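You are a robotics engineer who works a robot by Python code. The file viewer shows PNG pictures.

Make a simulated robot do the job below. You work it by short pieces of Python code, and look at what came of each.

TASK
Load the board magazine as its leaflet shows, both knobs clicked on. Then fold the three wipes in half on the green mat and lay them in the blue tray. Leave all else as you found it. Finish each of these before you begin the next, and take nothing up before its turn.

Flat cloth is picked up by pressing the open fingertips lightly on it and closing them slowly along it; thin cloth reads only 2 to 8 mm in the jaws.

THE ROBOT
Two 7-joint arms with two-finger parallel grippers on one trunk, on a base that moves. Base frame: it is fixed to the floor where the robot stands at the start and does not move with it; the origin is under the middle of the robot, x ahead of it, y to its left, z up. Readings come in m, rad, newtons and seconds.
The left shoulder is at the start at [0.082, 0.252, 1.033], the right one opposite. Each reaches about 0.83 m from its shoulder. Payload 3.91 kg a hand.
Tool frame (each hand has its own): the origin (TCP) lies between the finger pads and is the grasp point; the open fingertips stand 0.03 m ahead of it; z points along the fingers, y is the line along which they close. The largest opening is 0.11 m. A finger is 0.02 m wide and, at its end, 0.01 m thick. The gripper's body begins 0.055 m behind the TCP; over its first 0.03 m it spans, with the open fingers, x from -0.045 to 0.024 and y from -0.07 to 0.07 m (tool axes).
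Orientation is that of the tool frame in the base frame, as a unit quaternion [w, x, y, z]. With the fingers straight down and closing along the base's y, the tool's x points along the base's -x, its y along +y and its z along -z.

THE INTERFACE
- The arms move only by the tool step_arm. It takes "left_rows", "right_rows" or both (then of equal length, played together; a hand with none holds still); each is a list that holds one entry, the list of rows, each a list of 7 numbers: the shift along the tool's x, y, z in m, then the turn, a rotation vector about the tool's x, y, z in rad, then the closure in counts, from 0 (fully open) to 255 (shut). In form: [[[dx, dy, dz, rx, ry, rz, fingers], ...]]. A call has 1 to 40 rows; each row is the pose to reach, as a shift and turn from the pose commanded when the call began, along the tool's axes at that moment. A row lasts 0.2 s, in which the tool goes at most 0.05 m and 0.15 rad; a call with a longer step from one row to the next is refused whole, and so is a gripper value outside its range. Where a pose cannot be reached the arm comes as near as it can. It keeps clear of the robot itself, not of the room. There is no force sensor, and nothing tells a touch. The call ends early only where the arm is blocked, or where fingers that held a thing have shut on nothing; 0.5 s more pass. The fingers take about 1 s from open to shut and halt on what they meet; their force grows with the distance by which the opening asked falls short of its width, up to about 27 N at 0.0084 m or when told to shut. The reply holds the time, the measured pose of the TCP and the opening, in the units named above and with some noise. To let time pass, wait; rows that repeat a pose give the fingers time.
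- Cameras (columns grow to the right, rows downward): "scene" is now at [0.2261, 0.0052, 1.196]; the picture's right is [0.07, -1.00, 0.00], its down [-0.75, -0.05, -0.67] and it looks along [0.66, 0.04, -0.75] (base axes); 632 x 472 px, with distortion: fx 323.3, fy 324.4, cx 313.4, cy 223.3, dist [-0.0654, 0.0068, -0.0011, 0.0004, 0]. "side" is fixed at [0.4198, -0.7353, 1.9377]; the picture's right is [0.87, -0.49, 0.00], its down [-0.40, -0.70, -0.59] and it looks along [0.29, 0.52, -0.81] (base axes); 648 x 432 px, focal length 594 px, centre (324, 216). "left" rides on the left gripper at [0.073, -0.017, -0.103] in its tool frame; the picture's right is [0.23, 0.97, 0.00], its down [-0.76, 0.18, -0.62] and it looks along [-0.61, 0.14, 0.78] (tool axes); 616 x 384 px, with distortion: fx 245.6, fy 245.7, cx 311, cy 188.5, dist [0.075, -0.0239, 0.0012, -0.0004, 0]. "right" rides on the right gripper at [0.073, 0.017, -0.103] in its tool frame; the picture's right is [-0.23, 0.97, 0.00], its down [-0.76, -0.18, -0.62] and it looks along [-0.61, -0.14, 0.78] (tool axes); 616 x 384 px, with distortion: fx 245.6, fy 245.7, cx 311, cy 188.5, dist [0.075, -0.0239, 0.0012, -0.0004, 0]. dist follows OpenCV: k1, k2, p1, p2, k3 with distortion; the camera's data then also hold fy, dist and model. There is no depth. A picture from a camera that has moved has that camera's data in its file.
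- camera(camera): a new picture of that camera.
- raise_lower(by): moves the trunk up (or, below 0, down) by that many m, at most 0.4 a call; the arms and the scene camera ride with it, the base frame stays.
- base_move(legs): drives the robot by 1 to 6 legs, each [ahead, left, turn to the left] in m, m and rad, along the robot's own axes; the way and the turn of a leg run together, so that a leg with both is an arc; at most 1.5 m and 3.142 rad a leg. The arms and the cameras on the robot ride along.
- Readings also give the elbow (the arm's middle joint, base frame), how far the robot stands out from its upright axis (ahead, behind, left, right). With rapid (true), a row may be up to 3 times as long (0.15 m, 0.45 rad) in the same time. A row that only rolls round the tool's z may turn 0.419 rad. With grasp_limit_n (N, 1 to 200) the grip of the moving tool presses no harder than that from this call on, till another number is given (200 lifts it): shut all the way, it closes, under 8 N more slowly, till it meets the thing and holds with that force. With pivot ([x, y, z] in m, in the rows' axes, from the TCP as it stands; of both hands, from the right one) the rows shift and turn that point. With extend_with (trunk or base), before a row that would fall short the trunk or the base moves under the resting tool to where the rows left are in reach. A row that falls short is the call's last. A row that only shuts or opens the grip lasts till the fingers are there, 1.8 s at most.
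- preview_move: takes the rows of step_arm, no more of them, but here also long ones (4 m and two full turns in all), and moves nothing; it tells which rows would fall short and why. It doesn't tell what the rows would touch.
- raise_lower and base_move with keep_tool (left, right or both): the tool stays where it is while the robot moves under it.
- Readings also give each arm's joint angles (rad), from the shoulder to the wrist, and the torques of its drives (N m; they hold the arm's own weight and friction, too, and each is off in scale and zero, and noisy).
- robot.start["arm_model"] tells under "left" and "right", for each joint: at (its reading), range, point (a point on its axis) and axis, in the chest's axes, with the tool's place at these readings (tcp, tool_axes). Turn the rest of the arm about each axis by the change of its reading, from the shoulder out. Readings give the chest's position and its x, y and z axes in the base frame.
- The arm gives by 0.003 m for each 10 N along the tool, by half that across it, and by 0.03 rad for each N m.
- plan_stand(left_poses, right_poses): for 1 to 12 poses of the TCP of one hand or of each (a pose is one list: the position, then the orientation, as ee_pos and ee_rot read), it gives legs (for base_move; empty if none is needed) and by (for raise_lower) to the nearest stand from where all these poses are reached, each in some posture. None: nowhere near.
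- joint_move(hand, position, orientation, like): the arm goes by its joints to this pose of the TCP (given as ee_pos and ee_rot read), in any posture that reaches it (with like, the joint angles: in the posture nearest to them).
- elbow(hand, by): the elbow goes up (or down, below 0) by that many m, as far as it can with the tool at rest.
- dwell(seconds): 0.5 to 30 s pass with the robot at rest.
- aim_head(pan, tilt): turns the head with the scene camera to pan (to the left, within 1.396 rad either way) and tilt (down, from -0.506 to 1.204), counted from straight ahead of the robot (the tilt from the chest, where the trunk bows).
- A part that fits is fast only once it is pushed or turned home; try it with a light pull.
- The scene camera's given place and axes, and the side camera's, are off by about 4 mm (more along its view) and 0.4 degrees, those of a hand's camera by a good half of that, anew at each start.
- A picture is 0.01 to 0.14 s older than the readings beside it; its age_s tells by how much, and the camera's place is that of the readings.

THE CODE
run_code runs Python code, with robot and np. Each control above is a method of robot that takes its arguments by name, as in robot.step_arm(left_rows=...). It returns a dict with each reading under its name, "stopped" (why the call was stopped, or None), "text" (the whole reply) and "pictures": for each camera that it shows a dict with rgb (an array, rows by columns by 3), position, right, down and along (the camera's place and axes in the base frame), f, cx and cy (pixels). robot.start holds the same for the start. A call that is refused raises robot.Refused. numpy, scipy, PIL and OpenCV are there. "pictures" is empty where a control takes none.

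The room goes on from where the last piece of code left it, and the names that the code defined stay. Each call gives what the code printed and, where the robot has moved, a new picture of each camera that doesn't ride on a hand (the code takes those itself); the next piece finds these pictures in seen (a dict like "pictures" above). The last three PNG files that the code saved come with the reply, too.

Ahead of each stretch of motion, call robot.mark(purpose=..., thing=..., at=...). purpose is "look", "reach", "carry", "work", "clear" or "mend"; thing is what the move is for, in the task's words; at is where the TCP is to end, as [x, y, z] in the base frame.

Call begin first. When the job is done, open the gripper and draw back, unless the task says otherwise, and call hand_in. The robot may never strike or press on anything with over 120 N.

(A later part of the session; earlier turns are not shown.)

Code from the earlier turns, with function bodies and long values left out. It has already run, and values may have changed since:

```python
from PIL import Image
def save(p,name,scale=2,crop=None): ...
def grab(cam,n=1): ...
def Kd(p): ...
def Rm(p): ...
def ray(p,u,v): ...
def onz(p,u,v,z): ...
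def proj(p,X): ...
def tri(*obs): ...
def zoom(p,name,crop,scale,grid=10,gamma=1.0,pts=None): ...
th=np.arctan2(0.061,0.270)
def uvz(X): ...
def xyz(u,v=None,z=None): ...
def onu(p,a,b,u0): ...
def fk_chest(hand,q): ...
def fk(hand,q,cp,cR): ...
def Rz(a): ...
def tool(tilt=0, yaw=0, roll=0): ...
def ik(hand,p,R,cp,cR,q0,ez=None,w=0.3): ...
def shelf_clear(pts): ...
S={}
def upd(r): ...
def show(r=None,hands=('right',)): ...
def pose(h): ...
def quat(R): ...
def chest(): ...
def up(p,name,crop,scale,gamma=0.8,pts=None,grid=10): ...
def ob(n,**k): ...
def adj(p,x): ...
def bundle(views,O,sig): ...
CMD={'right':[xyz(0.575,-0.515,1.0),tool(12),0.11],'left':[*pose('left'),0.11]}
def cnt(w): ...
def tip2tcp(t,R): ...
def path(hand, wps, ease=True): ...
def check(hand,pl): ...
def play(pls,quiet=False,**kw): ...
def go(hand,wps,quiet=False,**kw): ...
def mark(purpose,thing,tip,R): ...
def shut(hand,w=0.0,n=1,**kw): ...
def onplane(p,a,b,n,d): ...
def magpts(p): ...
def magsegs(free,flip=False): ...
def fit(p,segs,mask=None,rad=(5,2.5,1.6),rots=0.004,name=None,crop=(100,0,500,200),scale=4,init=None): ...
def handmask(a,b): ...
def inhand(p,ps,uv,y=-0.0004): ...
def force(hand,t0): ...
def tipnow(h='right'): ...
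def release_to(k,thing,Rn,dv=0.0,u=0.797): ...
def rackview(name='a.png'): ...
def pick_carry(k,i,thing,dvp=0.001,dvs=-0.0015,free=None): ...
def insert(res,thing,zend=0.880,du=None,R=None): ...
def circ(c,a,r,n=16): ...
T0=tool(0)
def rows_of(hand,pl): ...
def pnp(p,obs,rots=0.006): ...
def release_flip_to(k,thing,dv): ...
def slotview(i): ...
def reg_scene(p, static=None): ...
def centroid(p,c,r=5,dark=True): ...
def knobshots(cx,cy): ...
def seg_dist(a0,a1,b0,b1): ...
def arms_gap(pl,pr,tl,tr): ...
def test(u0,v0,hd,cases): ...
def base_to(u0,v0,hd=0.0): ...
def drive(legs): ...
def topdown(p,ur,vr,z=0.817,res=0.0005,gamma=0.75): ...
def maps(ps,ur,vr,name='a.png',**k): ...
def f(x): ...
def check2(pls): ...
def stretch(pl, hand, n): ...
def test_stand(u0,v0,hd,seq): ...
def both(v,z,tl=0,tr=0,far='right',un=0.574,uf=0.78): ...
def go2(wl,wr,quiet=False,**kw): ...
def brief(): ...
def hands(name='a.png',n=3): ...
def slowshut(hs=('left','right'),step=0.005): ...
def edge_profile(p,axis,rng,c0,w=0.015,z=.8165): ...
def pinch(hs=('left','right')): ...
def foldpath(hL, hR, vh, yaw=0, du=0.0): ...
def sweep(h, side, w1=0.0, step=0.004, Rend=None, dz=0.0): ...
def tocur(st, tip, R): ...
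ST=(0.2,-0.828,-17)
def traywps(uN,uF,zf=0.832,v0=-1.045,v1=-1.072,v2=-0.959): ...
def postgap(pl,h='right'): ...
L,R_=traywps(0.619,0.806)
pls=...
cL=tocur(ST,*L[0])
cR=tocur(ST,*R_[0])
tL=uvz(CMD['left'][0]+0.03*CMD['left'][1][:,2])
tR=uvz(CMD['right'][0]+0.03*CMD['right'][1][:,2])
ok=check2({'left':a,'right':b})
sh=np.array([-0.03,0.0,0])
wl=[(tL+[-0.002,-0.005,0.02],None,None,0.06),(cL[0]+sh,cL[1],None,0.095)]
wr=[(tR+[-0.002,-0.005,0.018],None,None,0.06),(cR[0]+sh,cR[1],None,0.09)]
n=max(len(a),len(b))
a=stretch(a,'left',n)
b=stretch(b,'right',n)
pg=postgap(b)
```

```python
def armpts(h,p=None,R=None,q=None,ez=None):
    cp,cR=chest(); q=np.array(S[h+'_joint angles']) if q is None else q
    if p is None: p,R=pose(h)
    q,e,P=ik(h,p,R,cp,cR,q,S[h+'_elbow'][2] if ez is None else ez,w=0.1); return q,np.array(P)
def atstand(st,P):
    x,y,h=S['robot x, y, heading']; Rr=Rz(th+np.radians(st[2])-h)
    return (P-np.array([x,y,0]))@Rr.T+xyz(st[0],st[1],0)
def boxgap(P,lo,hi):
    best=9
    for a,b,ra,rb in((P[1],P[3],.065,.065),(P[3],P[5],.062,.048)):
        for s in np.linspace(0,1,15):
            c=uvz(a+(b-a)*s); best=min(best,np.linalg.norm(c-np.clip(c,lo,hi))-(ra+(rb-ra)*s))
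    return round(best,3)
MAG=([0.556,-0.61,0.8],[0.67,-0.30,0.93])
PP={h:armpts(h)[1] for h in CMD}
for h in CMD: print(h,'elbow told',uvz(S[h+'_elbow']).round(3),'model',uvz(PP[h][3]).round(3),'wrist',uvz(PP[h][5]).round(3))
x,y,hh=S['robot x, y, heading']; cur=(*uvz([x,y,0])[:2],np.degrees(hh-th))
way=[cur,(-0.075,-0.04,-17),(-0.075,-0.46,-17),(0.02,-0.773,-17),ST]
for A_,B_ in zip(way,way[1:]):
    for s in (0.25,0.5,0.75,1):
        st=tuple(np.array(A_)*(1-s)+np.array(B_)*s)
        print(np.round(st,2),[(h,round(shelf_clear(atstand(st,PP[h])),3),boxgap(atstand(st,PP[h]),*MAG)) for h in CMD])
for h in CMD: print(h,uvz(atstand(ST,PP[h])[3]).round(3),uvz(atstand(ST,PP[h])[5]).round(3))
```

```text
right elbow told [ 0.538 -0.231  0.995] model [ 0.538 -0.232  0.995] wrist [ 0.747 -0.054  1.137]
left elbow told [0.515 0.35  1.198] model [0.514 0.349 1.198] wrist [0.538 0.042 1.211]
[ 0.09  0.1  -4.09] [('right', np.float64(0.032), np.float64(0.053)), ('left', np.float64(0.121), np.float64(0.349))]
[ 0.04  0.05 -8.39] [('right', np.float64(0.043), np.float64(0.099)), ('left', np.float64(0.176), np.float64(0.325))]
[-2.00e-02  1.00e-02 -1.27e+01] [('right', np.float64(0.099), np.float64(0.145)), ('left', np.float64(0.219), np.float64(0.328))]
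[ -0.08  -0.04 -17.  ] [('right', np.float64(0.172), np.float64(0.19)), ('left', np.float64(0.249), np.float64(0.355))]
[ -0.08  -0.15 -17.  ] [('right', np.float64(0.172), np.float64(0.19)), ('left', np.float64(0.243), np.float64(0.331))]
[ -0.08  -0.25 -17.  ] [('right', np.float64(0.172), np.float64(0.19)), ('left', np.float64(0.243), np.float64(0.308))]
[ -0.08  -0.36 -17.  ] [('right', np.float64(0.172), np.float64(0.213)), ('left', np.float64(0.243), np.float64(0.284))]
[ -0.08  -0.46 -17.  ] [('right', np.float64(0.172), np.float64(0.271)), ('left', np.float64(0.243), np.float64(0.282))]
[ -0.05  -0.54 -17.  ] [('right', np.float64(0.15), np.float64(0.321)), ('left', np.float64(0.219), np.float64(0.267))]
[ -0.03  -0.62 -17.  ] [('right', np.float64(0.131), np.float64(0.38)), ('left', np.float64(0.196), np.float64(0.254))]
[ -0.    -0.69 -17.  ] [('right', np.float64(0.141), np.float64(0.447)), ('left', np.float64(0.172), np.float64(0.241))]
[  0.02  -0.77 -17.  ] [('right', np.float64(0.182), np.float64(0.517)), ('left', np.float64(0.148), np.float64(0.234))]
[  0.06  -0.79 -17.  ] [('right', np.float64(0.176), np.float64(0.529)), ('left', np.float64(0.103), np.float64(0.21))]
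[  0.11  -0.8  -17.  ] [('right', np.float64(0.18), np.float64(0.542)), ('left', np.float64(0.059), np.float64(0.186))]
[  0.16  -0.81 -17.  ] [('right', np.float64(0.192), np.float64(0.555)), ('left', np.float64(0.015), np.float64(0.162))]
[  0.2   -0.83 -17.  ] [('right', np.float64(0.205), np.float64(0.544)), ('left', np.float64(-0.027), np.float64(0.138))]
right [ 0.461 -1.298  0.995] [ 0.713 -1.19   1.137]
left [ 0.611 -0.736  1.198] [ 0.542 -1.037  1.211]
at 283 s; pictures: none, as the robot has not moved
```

```python
def legs_to(pts):
    x,y,h=S['robot x, y, heading']; X=np.array([x,y,0]); out=[]
    for u0,v0,hd in pts:
        T=xyz(u0,v0,0); d=Rz(-h)@(T-X); a=th+np.radians(hd)-h
        v=d[:2] if abs(a)<1e-4 else Rz(-a/2)[:2,:2]@d[:2]*(a/2)/np.sin(a/2)
        out.append([float(v[0]),float(v[1]),float(a)]); X=T; h=h+a
    return out
def stand():
    x,y,hh=S['robot x, y, heading']; return (*uvz([x,y,0])[:2],np.degrees(hh-th))
lg=legs_to([(-0.075,-0.04,-17),(-0.075,-0.46,-17),(0.06,-0.785,-17)]); print(np.round(lg,3))
mark('carry','white wipe',(0.45,-1.0,0.995),L[0][1])
drive(lg)
for h in CMD: CMD[h][:2]=pose(h)
brief()
sc=grab('scene',2); l=grab('left',2); r_=grab('right',2)
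Image.fromarray(np.hstack([l['rgb'],r_['rgb']])).save('c.png')
```

```text
[[-0.196 -0.212 -0.301]
 [ 0.123 -0.402  0.   ]
 [ 0.224 -0.271  0.   ]]
stopped None base [ 0.038 -0.789  0.   ] -17.6
right dev [ 2.3 -5.  -0.5] [ 0.613 -1.003  0.994]
left dev [ 1.9 -4.9 -0.1] [ 0.426 -1.001  0.995]
left tip [ 0.4279 -1.006   0.9949] dev [0. 0. 0.] F [-5.6  0.4  2.2] w 0.0023 elb 1.198
right tip [ 0.6153 -1.0082  0.993 ] dev [0. 0. 0.] F [ 3.2 -0.1 -0.6] w 0.0113 elb 0.994
t 292.4 None
at 294 s; pictures: scene, side, c.png
```

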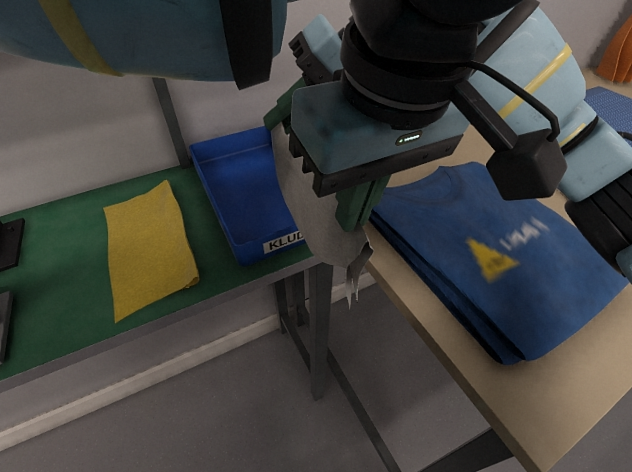

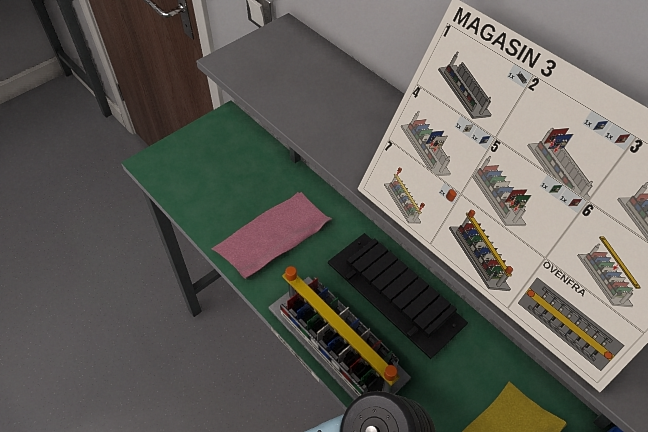

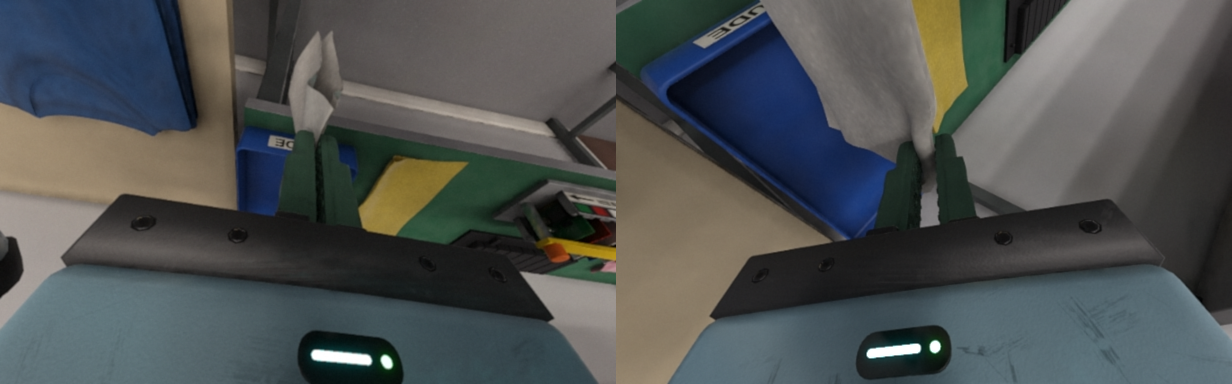

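```python
print('table edge',uvz(onz(sc,369,262,0.80)).round(3),uvz(onz(sc,528,468,0.80)).round(3),'shirt',uvz(onz(sc,505,363,0.80)).round(3))
def traywps(uN,uF,zf=0.832,v0=-1.05,v1=-1.072,v2=-0.959):
    L=[((uN,v0,0.995),tool(11,0,-26)),((uN,-1.062,0.965),tool(10,0,-21)),((uN,v1,zf+0.112),tool(8,0,-17)),((uN,v2,zf),tool(2,0,0))]
    R=[((uF,v0,0.9935),tool(8,0,16)),((uF,-1.062,0.9635),tool(8,0,12)),((uF,v1,zf+0.1105),tool(7,0,10)),((uF,v2,zf-0.0015),tool(3,0,0))]
    return L,R
L,R_=traywps(0.619,0.806)
ST=(0.19,-0.828,-16)
def prev_at(st,L,R_):
    pls={'left':[(tip2tcp(*tocur(st,*w)),tocur(st,*w)[1],0.0) for w in L],'right':[(tip2tcp(*tocur(st,*w)),tocur(st,*w)[1],0.0) for w in R_]}
    return robot.preview_move(**{k+'_rows':[rows_of(k,v)] for k,v in pls.items()})['text']
txt=prev_at(ST,L,R_); print(txt)
cL=tocur(ST,*L[0]); cR=tocur(ST,*R_[0]); print(cL[0].round(3),cR[0].round(3))
a=path('left',[(cL[0],cL[1],None,0.08)]); b=path('right',[(cR[0],cR[1],None,0.08)]); n=max(len(a),len(b))+1; a=stretch(a,'left',n); b=stretch(b,'right',n)
if 'short' not in txt and check2({'left':a,'right':b}):
    mark('carry','white wipe',cL[0],cL[1])
    play({'left':a,'right':b},quiet=True); brief()
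    PP={h:armpts(h)[1] for h in CMD}
    for h in CMD: print(h,uvz(atstand(ST,PP[h])[3]).round(3),uvz(atstand(ST,PP[h])[5]).round(3),shelf_clear(atstand(ST,PP[h])),S[h+'_joint angles'])
```

```text
table edge [ 0.492 -1.101  0.8  ] [ 0.186 -1.094  0.8  ] shirt [ 0.276 -1.162  0.8  ]
every row is in reach
[ 0.46  -1.023  0.995] [ 0.647 -1.028  0.994]
rows 6 gap 0.017 shelf 0.093 err 0.0 | every row is in reach
left tip [ 0.46   -1.023   0.9954] dev [-0.3 -0.2  0.4] F [-3.   2.3  0.9] w 0.0023 elb 1.165
right tip [ 0.6473 -1.0286  0.9938] dev [ 0.  -0.5  0.3] F [1.  0.2 0.4] w 0.0113 elb 1.088
t 295.6 None
right [ 0.507 -1.209  1.088] [ 0.776 -1.11   1.203] 0.11305203111102348 [2.293, 0.147, -1.178, 0.892, -1.545, 1.721, -2.615]
left [ 0.642 -0.655  1.165] [ 0.577 -0.956  1.19 ] -0.01300564779332293 [2.569, 0.222, -1.525, 1.794, 1.656, -1.248, 1.965]
at 296 s; pictures: scene, side
```

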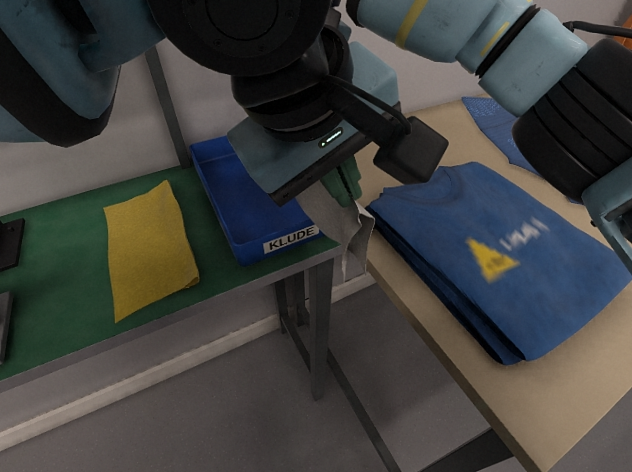

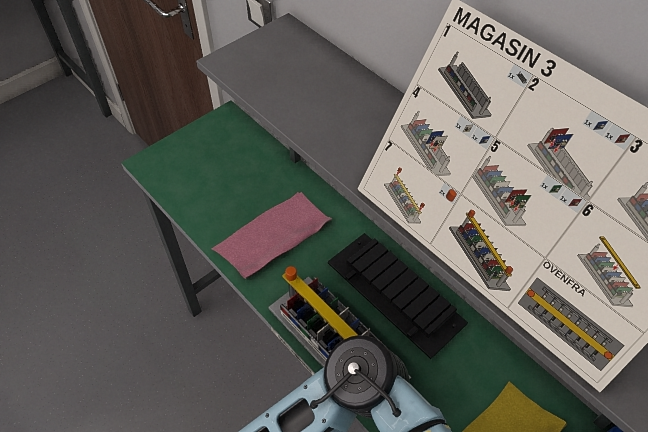

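```python
mark('carry','white wipe',L[0][0],L[0][1])
r=robot.elbow(hand='left',by=-0.06); upd(r); brief()
PP={h:armpts(h)[1] for h in CMD}
g=min(shelf_clear(atstand(ST,PP[h])) for h in CMD); print('shelf gap at stand',g,uvz(atstand(ST,PP['left'])[3]).round(3))
txt=prev_at(ST,L,R_); print(txt)
if g>0.018 and 'short' not in txt:
    drive(legs_to([ST]))
    for h in CMD: CMD[h][:2]=pose(h)
    brief()
    sc=grab('scene',3); l=grab('left',3); r_=grab('right',3)
    Image.fromarray(np.hstack([l['rgb'],r_['rgb']])).save('c.png')
    maps([sc,l,r_],(0.52,0.90),(-1.11,-0.89),'a.png',z=0.865,res=0.0005,gamma=0.55)
```

```text
left tip [ 0.4597 -1.0231  0.9955] dev [-0.5 -0.2  0.5] F [-0.9  1.2  0.7] w 0.0023 elb 1.101
right tip [ 0.6473 -1.0285  0.9934] dev [ 0.  -0.5 -0.2] F [ 0.8 -0.5  0.3] w 0.0113 elb 1.085
t 297.6 None
shelf gap at stand 0.015276019375314823 [ 0.66  -0.672  1.101]
every row is in reach
at 298 s; pictures: scene, side
```

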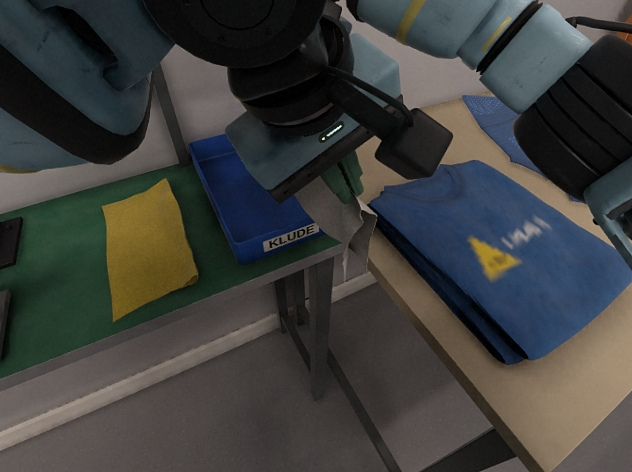

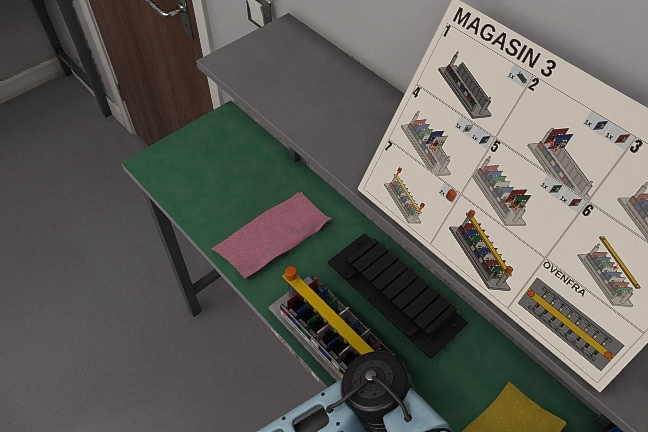

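```python
ST=(0.18,-0.828,-16)
g=min(shelf_clear(atstand(ST,PP[h])) for h in CMD); txt=prev_at(ST,L,R_); print(g,txt)
if g>0.018 and 'short' not in txt:
    mark('carry','white wipe',L[0][0],L[0][1])
    drive(legs_to([ST]))
    for h in CMD: CMD[h][:2]=pose(h)
    brief()
    sc=grab('scene',3); l=grab('left',3); r_=grab('right',3)
    Image.fromarray(np.hstack([l['rgb'],r_['rgb']])).save('c.png')
    maps([sc,l,r_],(0.52,0.90),(-1.11,-0.89),'a.png',z=0.865,res=0.0005,gamma=0.55)
```

```text
0.02178005843948906 every row is in reach
stopped stopped in leg 1: the robot was blocked (the scanner: something stands in the base's way); the commanded pose is now the measured one base [ 0.177 -0.831  0.   ] -16.34
right dev [-0.8  7.5  0. ] [ 0.792 -1.056  0.994]
left dev [-1.1  6.7  0.1] [ 0.605 -1.055  0.995]
left tip [ 0.6038 -1.0484  0.9952] dev [0. 0. 0.] F [-0.8  0.8  0.6] w 0.0023 elb 1.101
right tip [ 0.7909 -1.0485  0.9936] dev [0. 0. 0.] F [ 0.8  0.2 -0.3] w 0.0113 elb 1.085
t 303.9 stopped in leg 1: the robot was blocked (the scanner: something stands in the base's way); the commanded pose is now the measured one
at 304 s; pictures: scene, side, c.png, a.png
```

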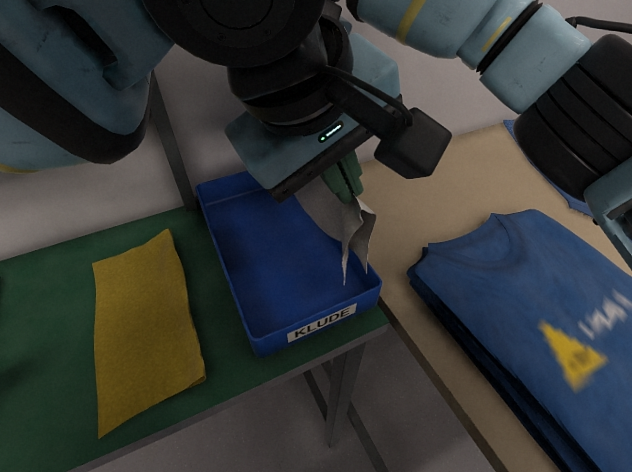

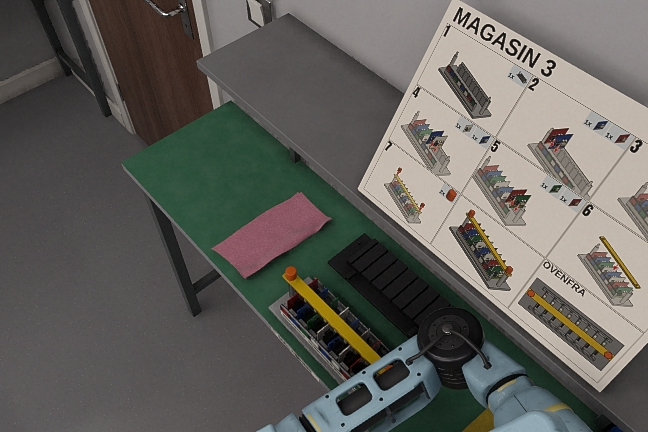

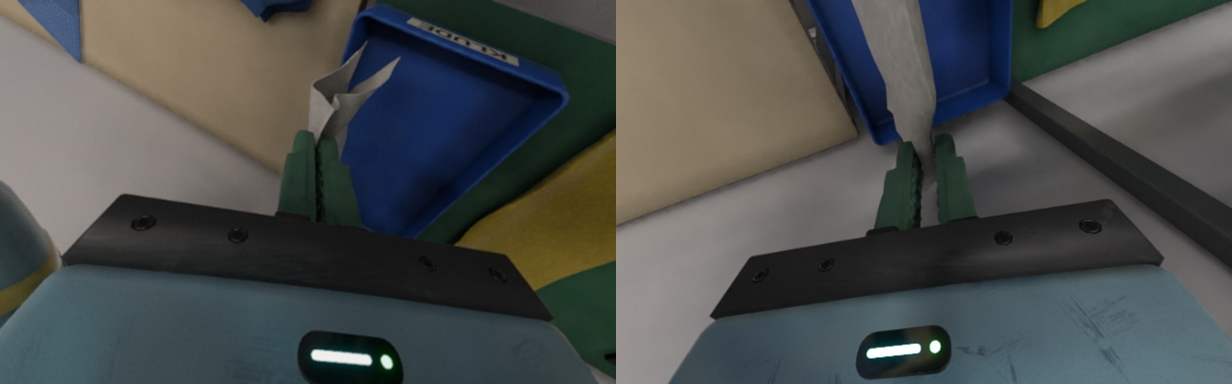

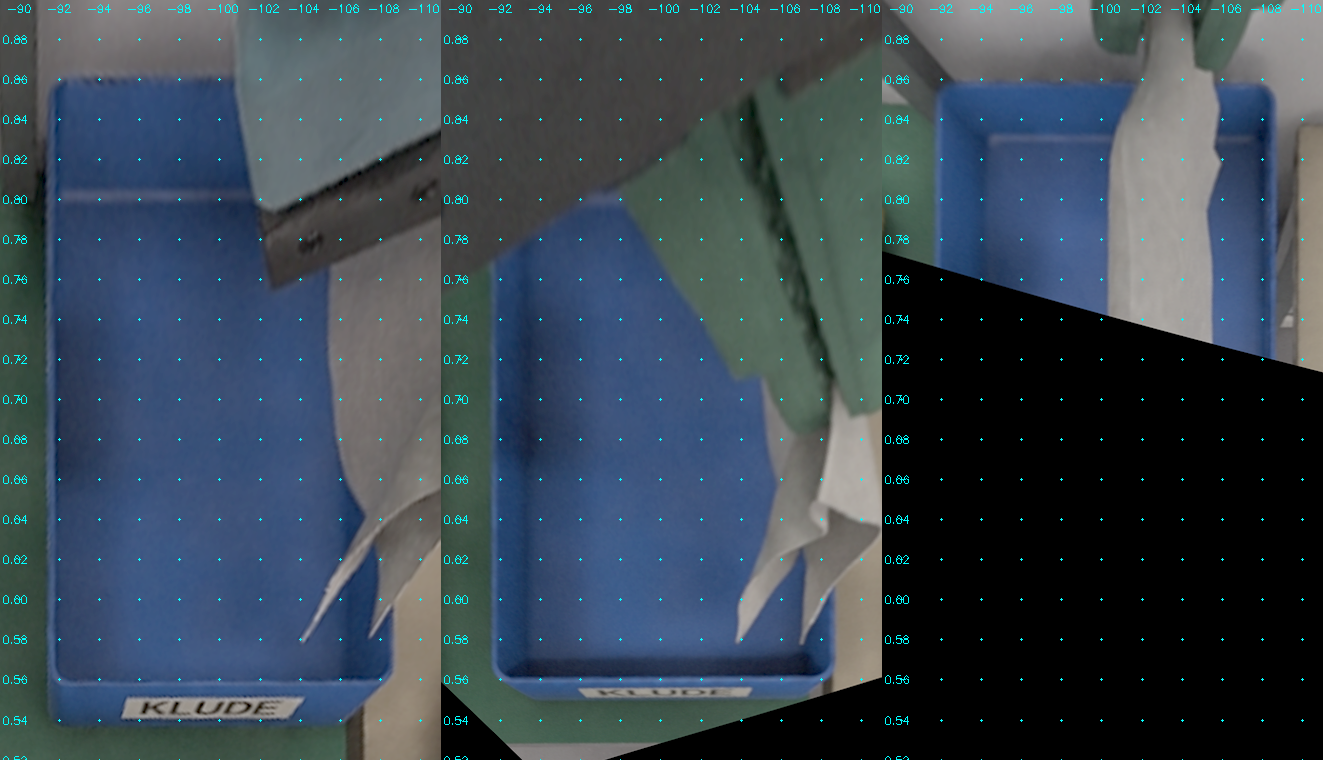

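```python
uN,uF=0.616,0.804
wl=[((uN,-1.047,0.972),tool(9,0,-16),None,0.06),((uN,-1.068,0.953),tool(8,0,-12),None,0.06)]
wr=[((uF,-1.047,0.9705),tool(7,0,8),None,0.06),((uF,-1.068,0.9515),tool(6,0,2),None,0.06)]
a=path('left',wl); b=path('right',wr); print(len(a),len(b))
if len(a)==len(b) and check2({'left':a,'right':b}):
    mark('carry','white wipe',(uN,-0.954,0.834),T0)
    play({'left':a,'right':b},quiet=True); brief()
    sc=grab('scene',3); l=grab('left',3); r_=grab('right',3)
    Image.fromarray(np.hstack([l['rgb'],r_['rgb']])).save('c.png')
    maps([sc,l,r_],(0.52,0.90),(-1.11,-0.89),'a.png',z=0.822,res=0.0005,gamma=0.55)
```

```text
6 6
rows 6 gap -0.007 shelf 0.021 err 0.0 | every row is in reach
left tip [ 0.6161 -1.0677  0.9528] dev [ 0.1  0.4 -0.2] F [-0.2 -1.2 -0.4] w 0.0023 elb 1.097
right tip [ 0.8037 -1.0681  0.9516] dev [-0.4 -0.   0.1] F [ 0.3  0.7 -0.3] w 0.011 elb 1.085
t 305.6 None
at 306 s; pictures: scene, side, c.png, a.png
```

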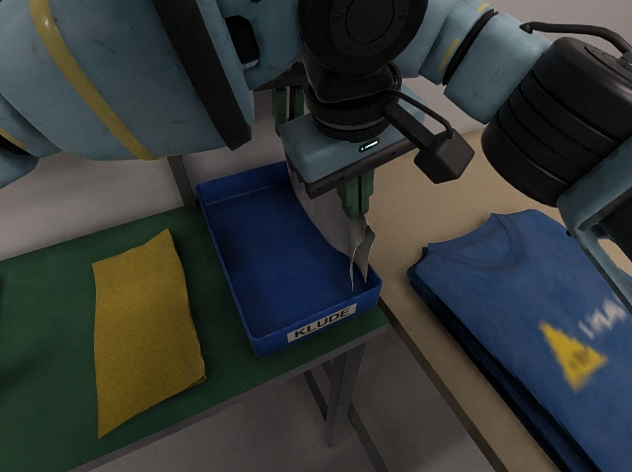

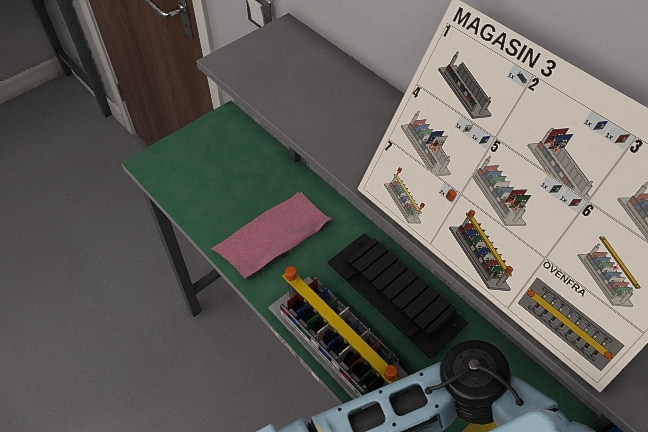

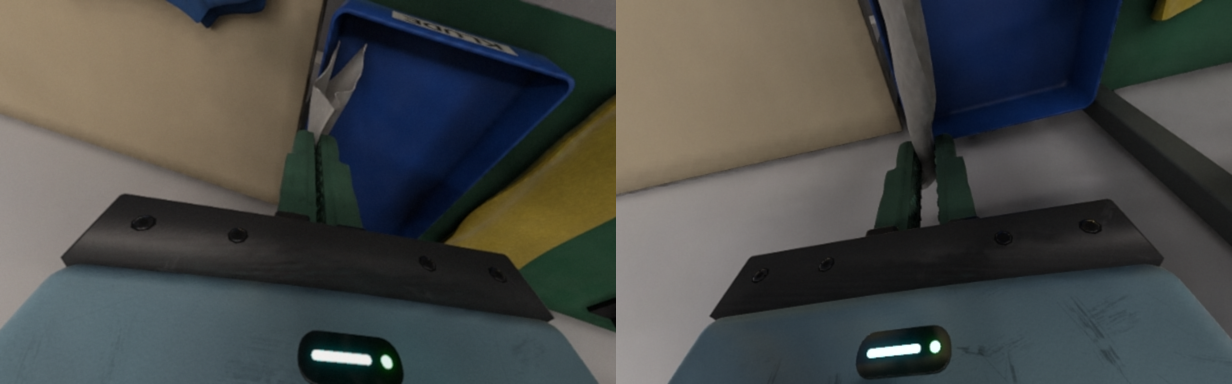

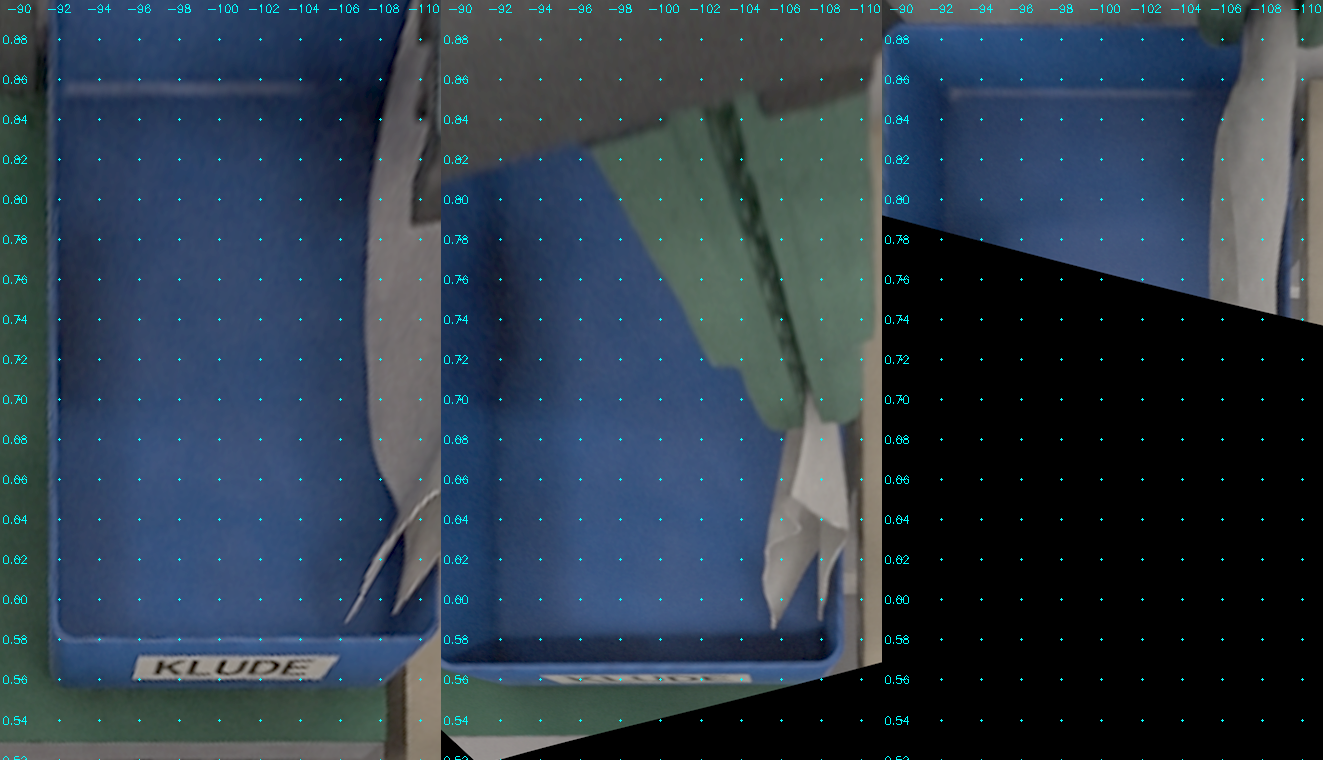

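```python
wl=[((uN,-1.064,0.944),None,None,0.06),((uN,-1.04,0.924),tool(7,0,-10),None,0.08),((uN,-0.954,0.835),tool(2,0,-2),None,0.08)]
wr=[((uF,-1.066,0.936),None,None,0.08),((uF,-1.043,0.914),tool(5,0,0),None,0.08),((uF,-0.960,0.834),tool(3,0,-2),None,0.073)]
a=path('left',wl); b=path('right',wr); print(len(a),len(b))
if len(a)==len(b) and check2({'left':a,'right':b}):
    mark('carry','white wipe',wl[-1][0],wl[-1][1])
    play({'left':a,'right':b},quiet=True); brief()
    sc=grab('scene',3); l=grab('left',3); r_=grab('right',3)
    Image.fromarray(np.hstack([l['rgb'],r_['rgb']])).save('c.png')
    maps([sc,l,r_],(0.52,0.90),(-1.11,-0.89),'a.png',z=0.821,res=0.0005,gamma=0.55)
```

```text
11 11
rows 11 gap -0.037 shelf 0.036 err 0.0 | every row is in reach
left tip [ 0.6161 -0.9545  0.8351] dev [ 0.1 -0.5  0.1] F [ 1.6 -1.6 -2.5] w 0.0023 elb 1.033
right tip [ 0.8033 -0.9597  0.8339] dev [-0.7  0.4 -0.1] F [0.3 0.4 1.6] w 0.011 elb 1.031
t 308.7 None
at 309 s; pictures: scene, side, c.png, a.png
```

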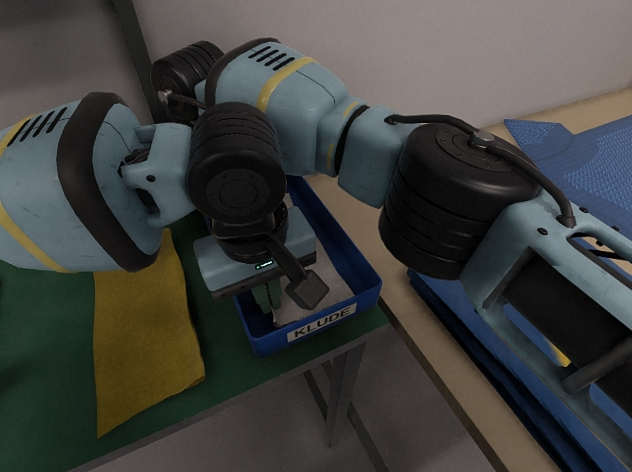

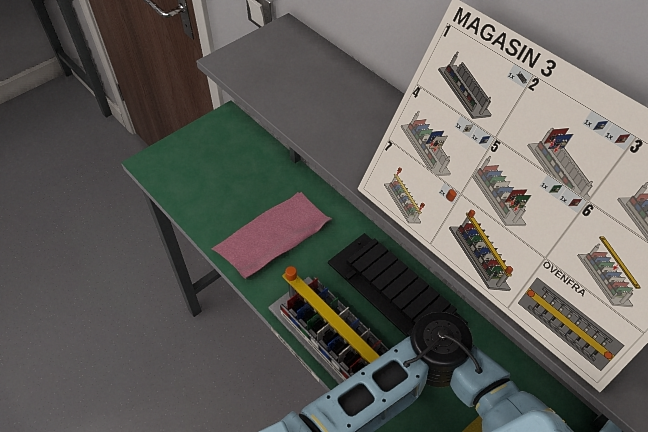

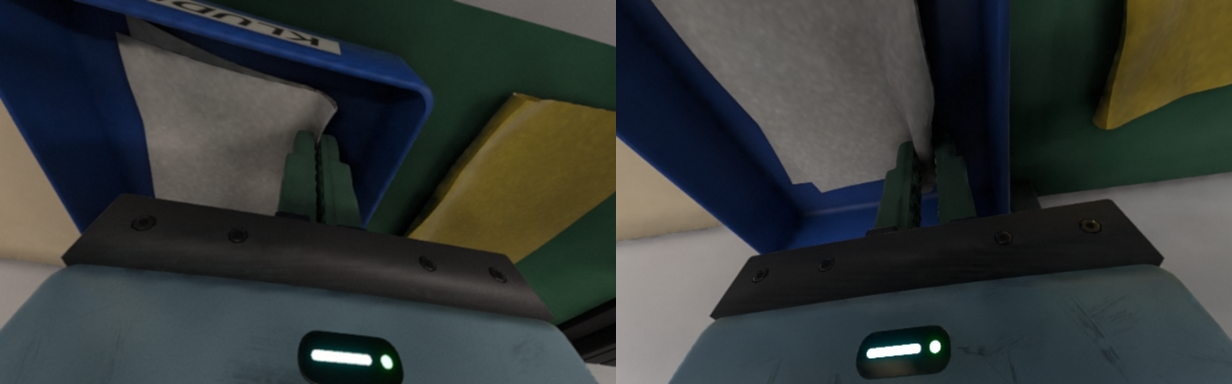

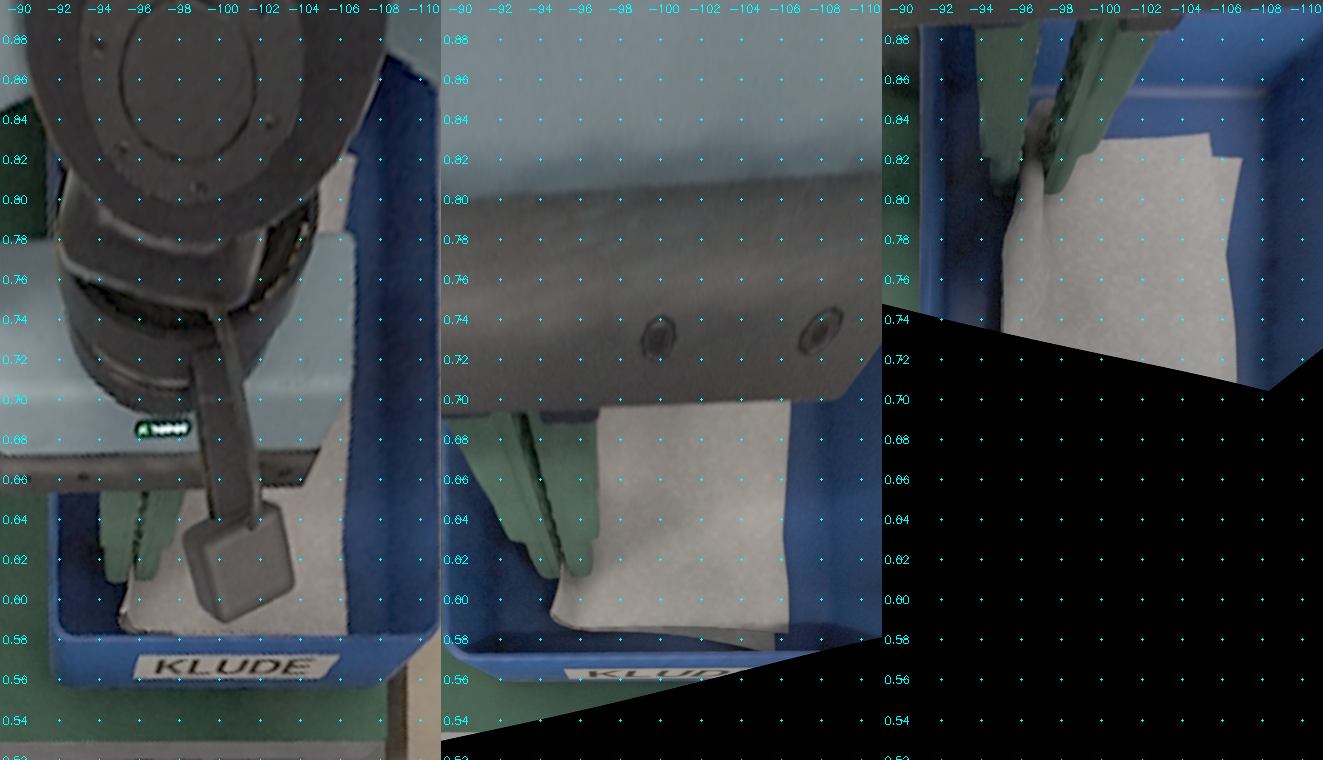

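```python
wl=[((uN,-0.957,0.836),None,0.022,0.05),((uN,-0.958,0.86),None,0.026,0.06)]
wr=[((uF,-0.961,0.835),None,0.03,0.05),((uF,-0.962,0.862),None,0.03,0.07)]
a=path('left',wl); b=path('right',wr); print(len(a),len(b))
a=[a[0]]+a; b=[b[0]]+b if len(b)<len(a) else b
if check2({'left':a,'right':b}):
    mark('clear','white wipe',wl[-1][0],CMD['left'][1])
    play({'left':a,'right':b},quiet=True); brief()
    sc=grab('scene',3); l=grab('left',3); r_=grab('right',3)
    hands('c.png')
    maps([sc,l,r_],(0.52,0.90),(-1.11,-0.89),'a.png',z=0.821,res=0.0005,gamma=0.55)
```

```text
4 4
rows 5 gap -0.033 shelf 0.088 err 0.0 | every row is in reach
left tip [ 0.6161 -0.9584  0.8599] dev [ 0.1 -0.4 -0.1] F [ 1.  -0.9 -2.4] w 0.0265 elb 1.05
right tip [ 0.8036 -0.9621  0.862 ] dev [-0.4 -0.  -0. ] F [0.6 1.5 0.3] w 0.0304 elb 1.047
t 310.3 None
at 310 s; pictures: scene, side, c.png, a.png
```

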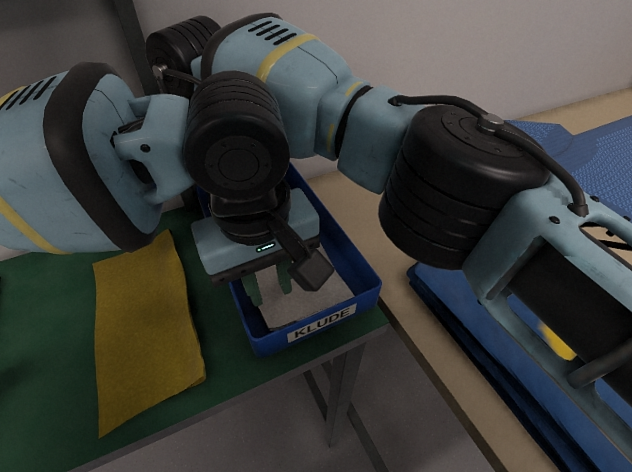

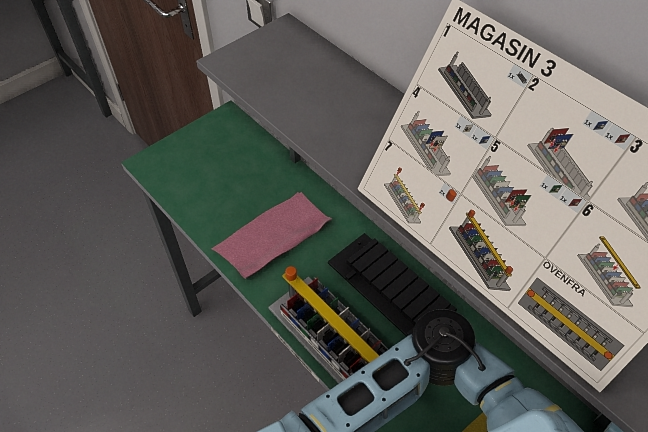

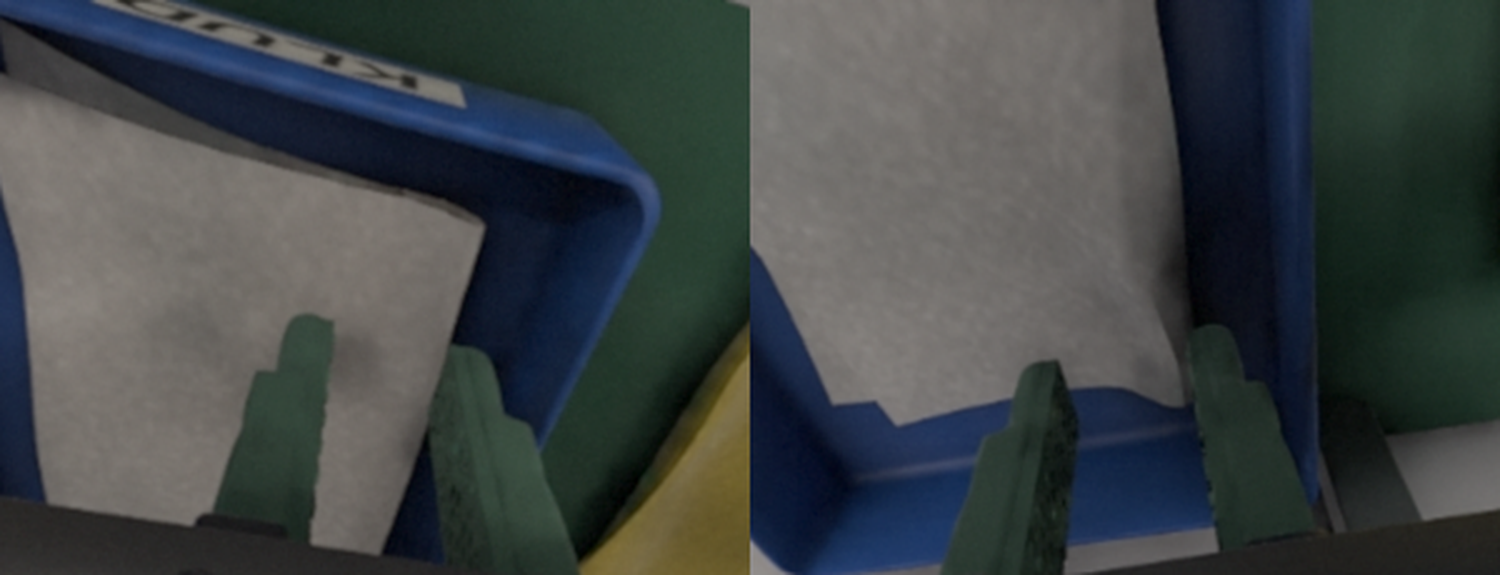

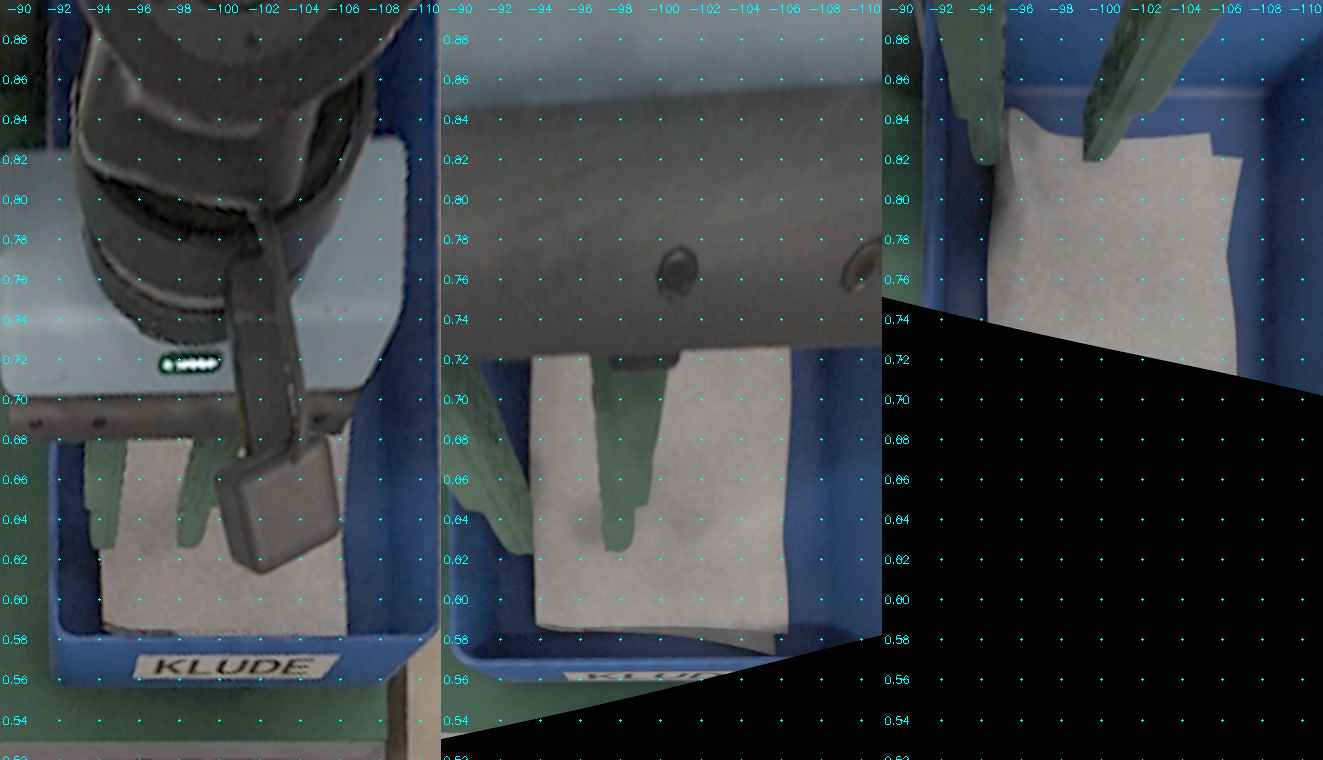

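```python
wr=[((0.80,-1.012,0.84),tool(0,0,0),0.03,0.09),((0.80,-1.012,0.8235),None,None,0.04)]
wl=[((uN-0.005,-0.958,0.885),None,0.03,0.05)]
a=path('left',wl); b=path('right',wr); print(len(a),len(b))
if check2({'left':a,'right':b}):
    mark('work','white wipe',(0.797,-1.028,0.8235),T0)
    play({'left':a,'right':b},quiet=True); brief()
    dz=pose('right')[0][2]-CMD['right'][0][2]; z=0.8235 if dz>0.0004 else 0.8215
    z=max(z,0.8235+dz-0.0012) if dz>0.0004 else z
    go('right',[((0.80,-1.013,z),None,None,0.02),((0.797,-1.028,z),None,None,0.026)],quiet=True); brief()
    sc=grab('scene',3); l=grab('left',3); r_=grab('right',3)
    hands('c.png')
    maps([sc,l,r_],(0.52,0.90),(-1.11,-0.89),'a.png',z=0.821,res=0.0005,gamma=0.55)
```

```text
3 7
rows 7 gap -0.019 shelf 0.071 err 0.0 | every row is in reach
left tip [ 0.6109 -0.9583  0.8852] dev [-0.1 -0.2  0.2] F [ 1.2 -0.  -1.1] w 0.0301 elb 1.063
right tip [ 0.7997 -1.0121  0.8254] dev [-0.5  0.   1.9] F [1.  0.7 2.7] w 0.0304 elb 1.025
t 312.0 None
left tip [ 0.6109 -0.9584  0.885 ] dev [-0.1 -0.3  0. ] F [ 1.4 -0.7 -1.3] w 0.0301 elb 1.063
right tip [ 0.7969 -1.0286  0.8252] dev [-0.2 -0.5  1. ] F [1.1 0.8 2.1] w 0.0304 elb 1.024
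t 313.2 None
at 313 s; pictures: scene, side, c.png, a.png
```

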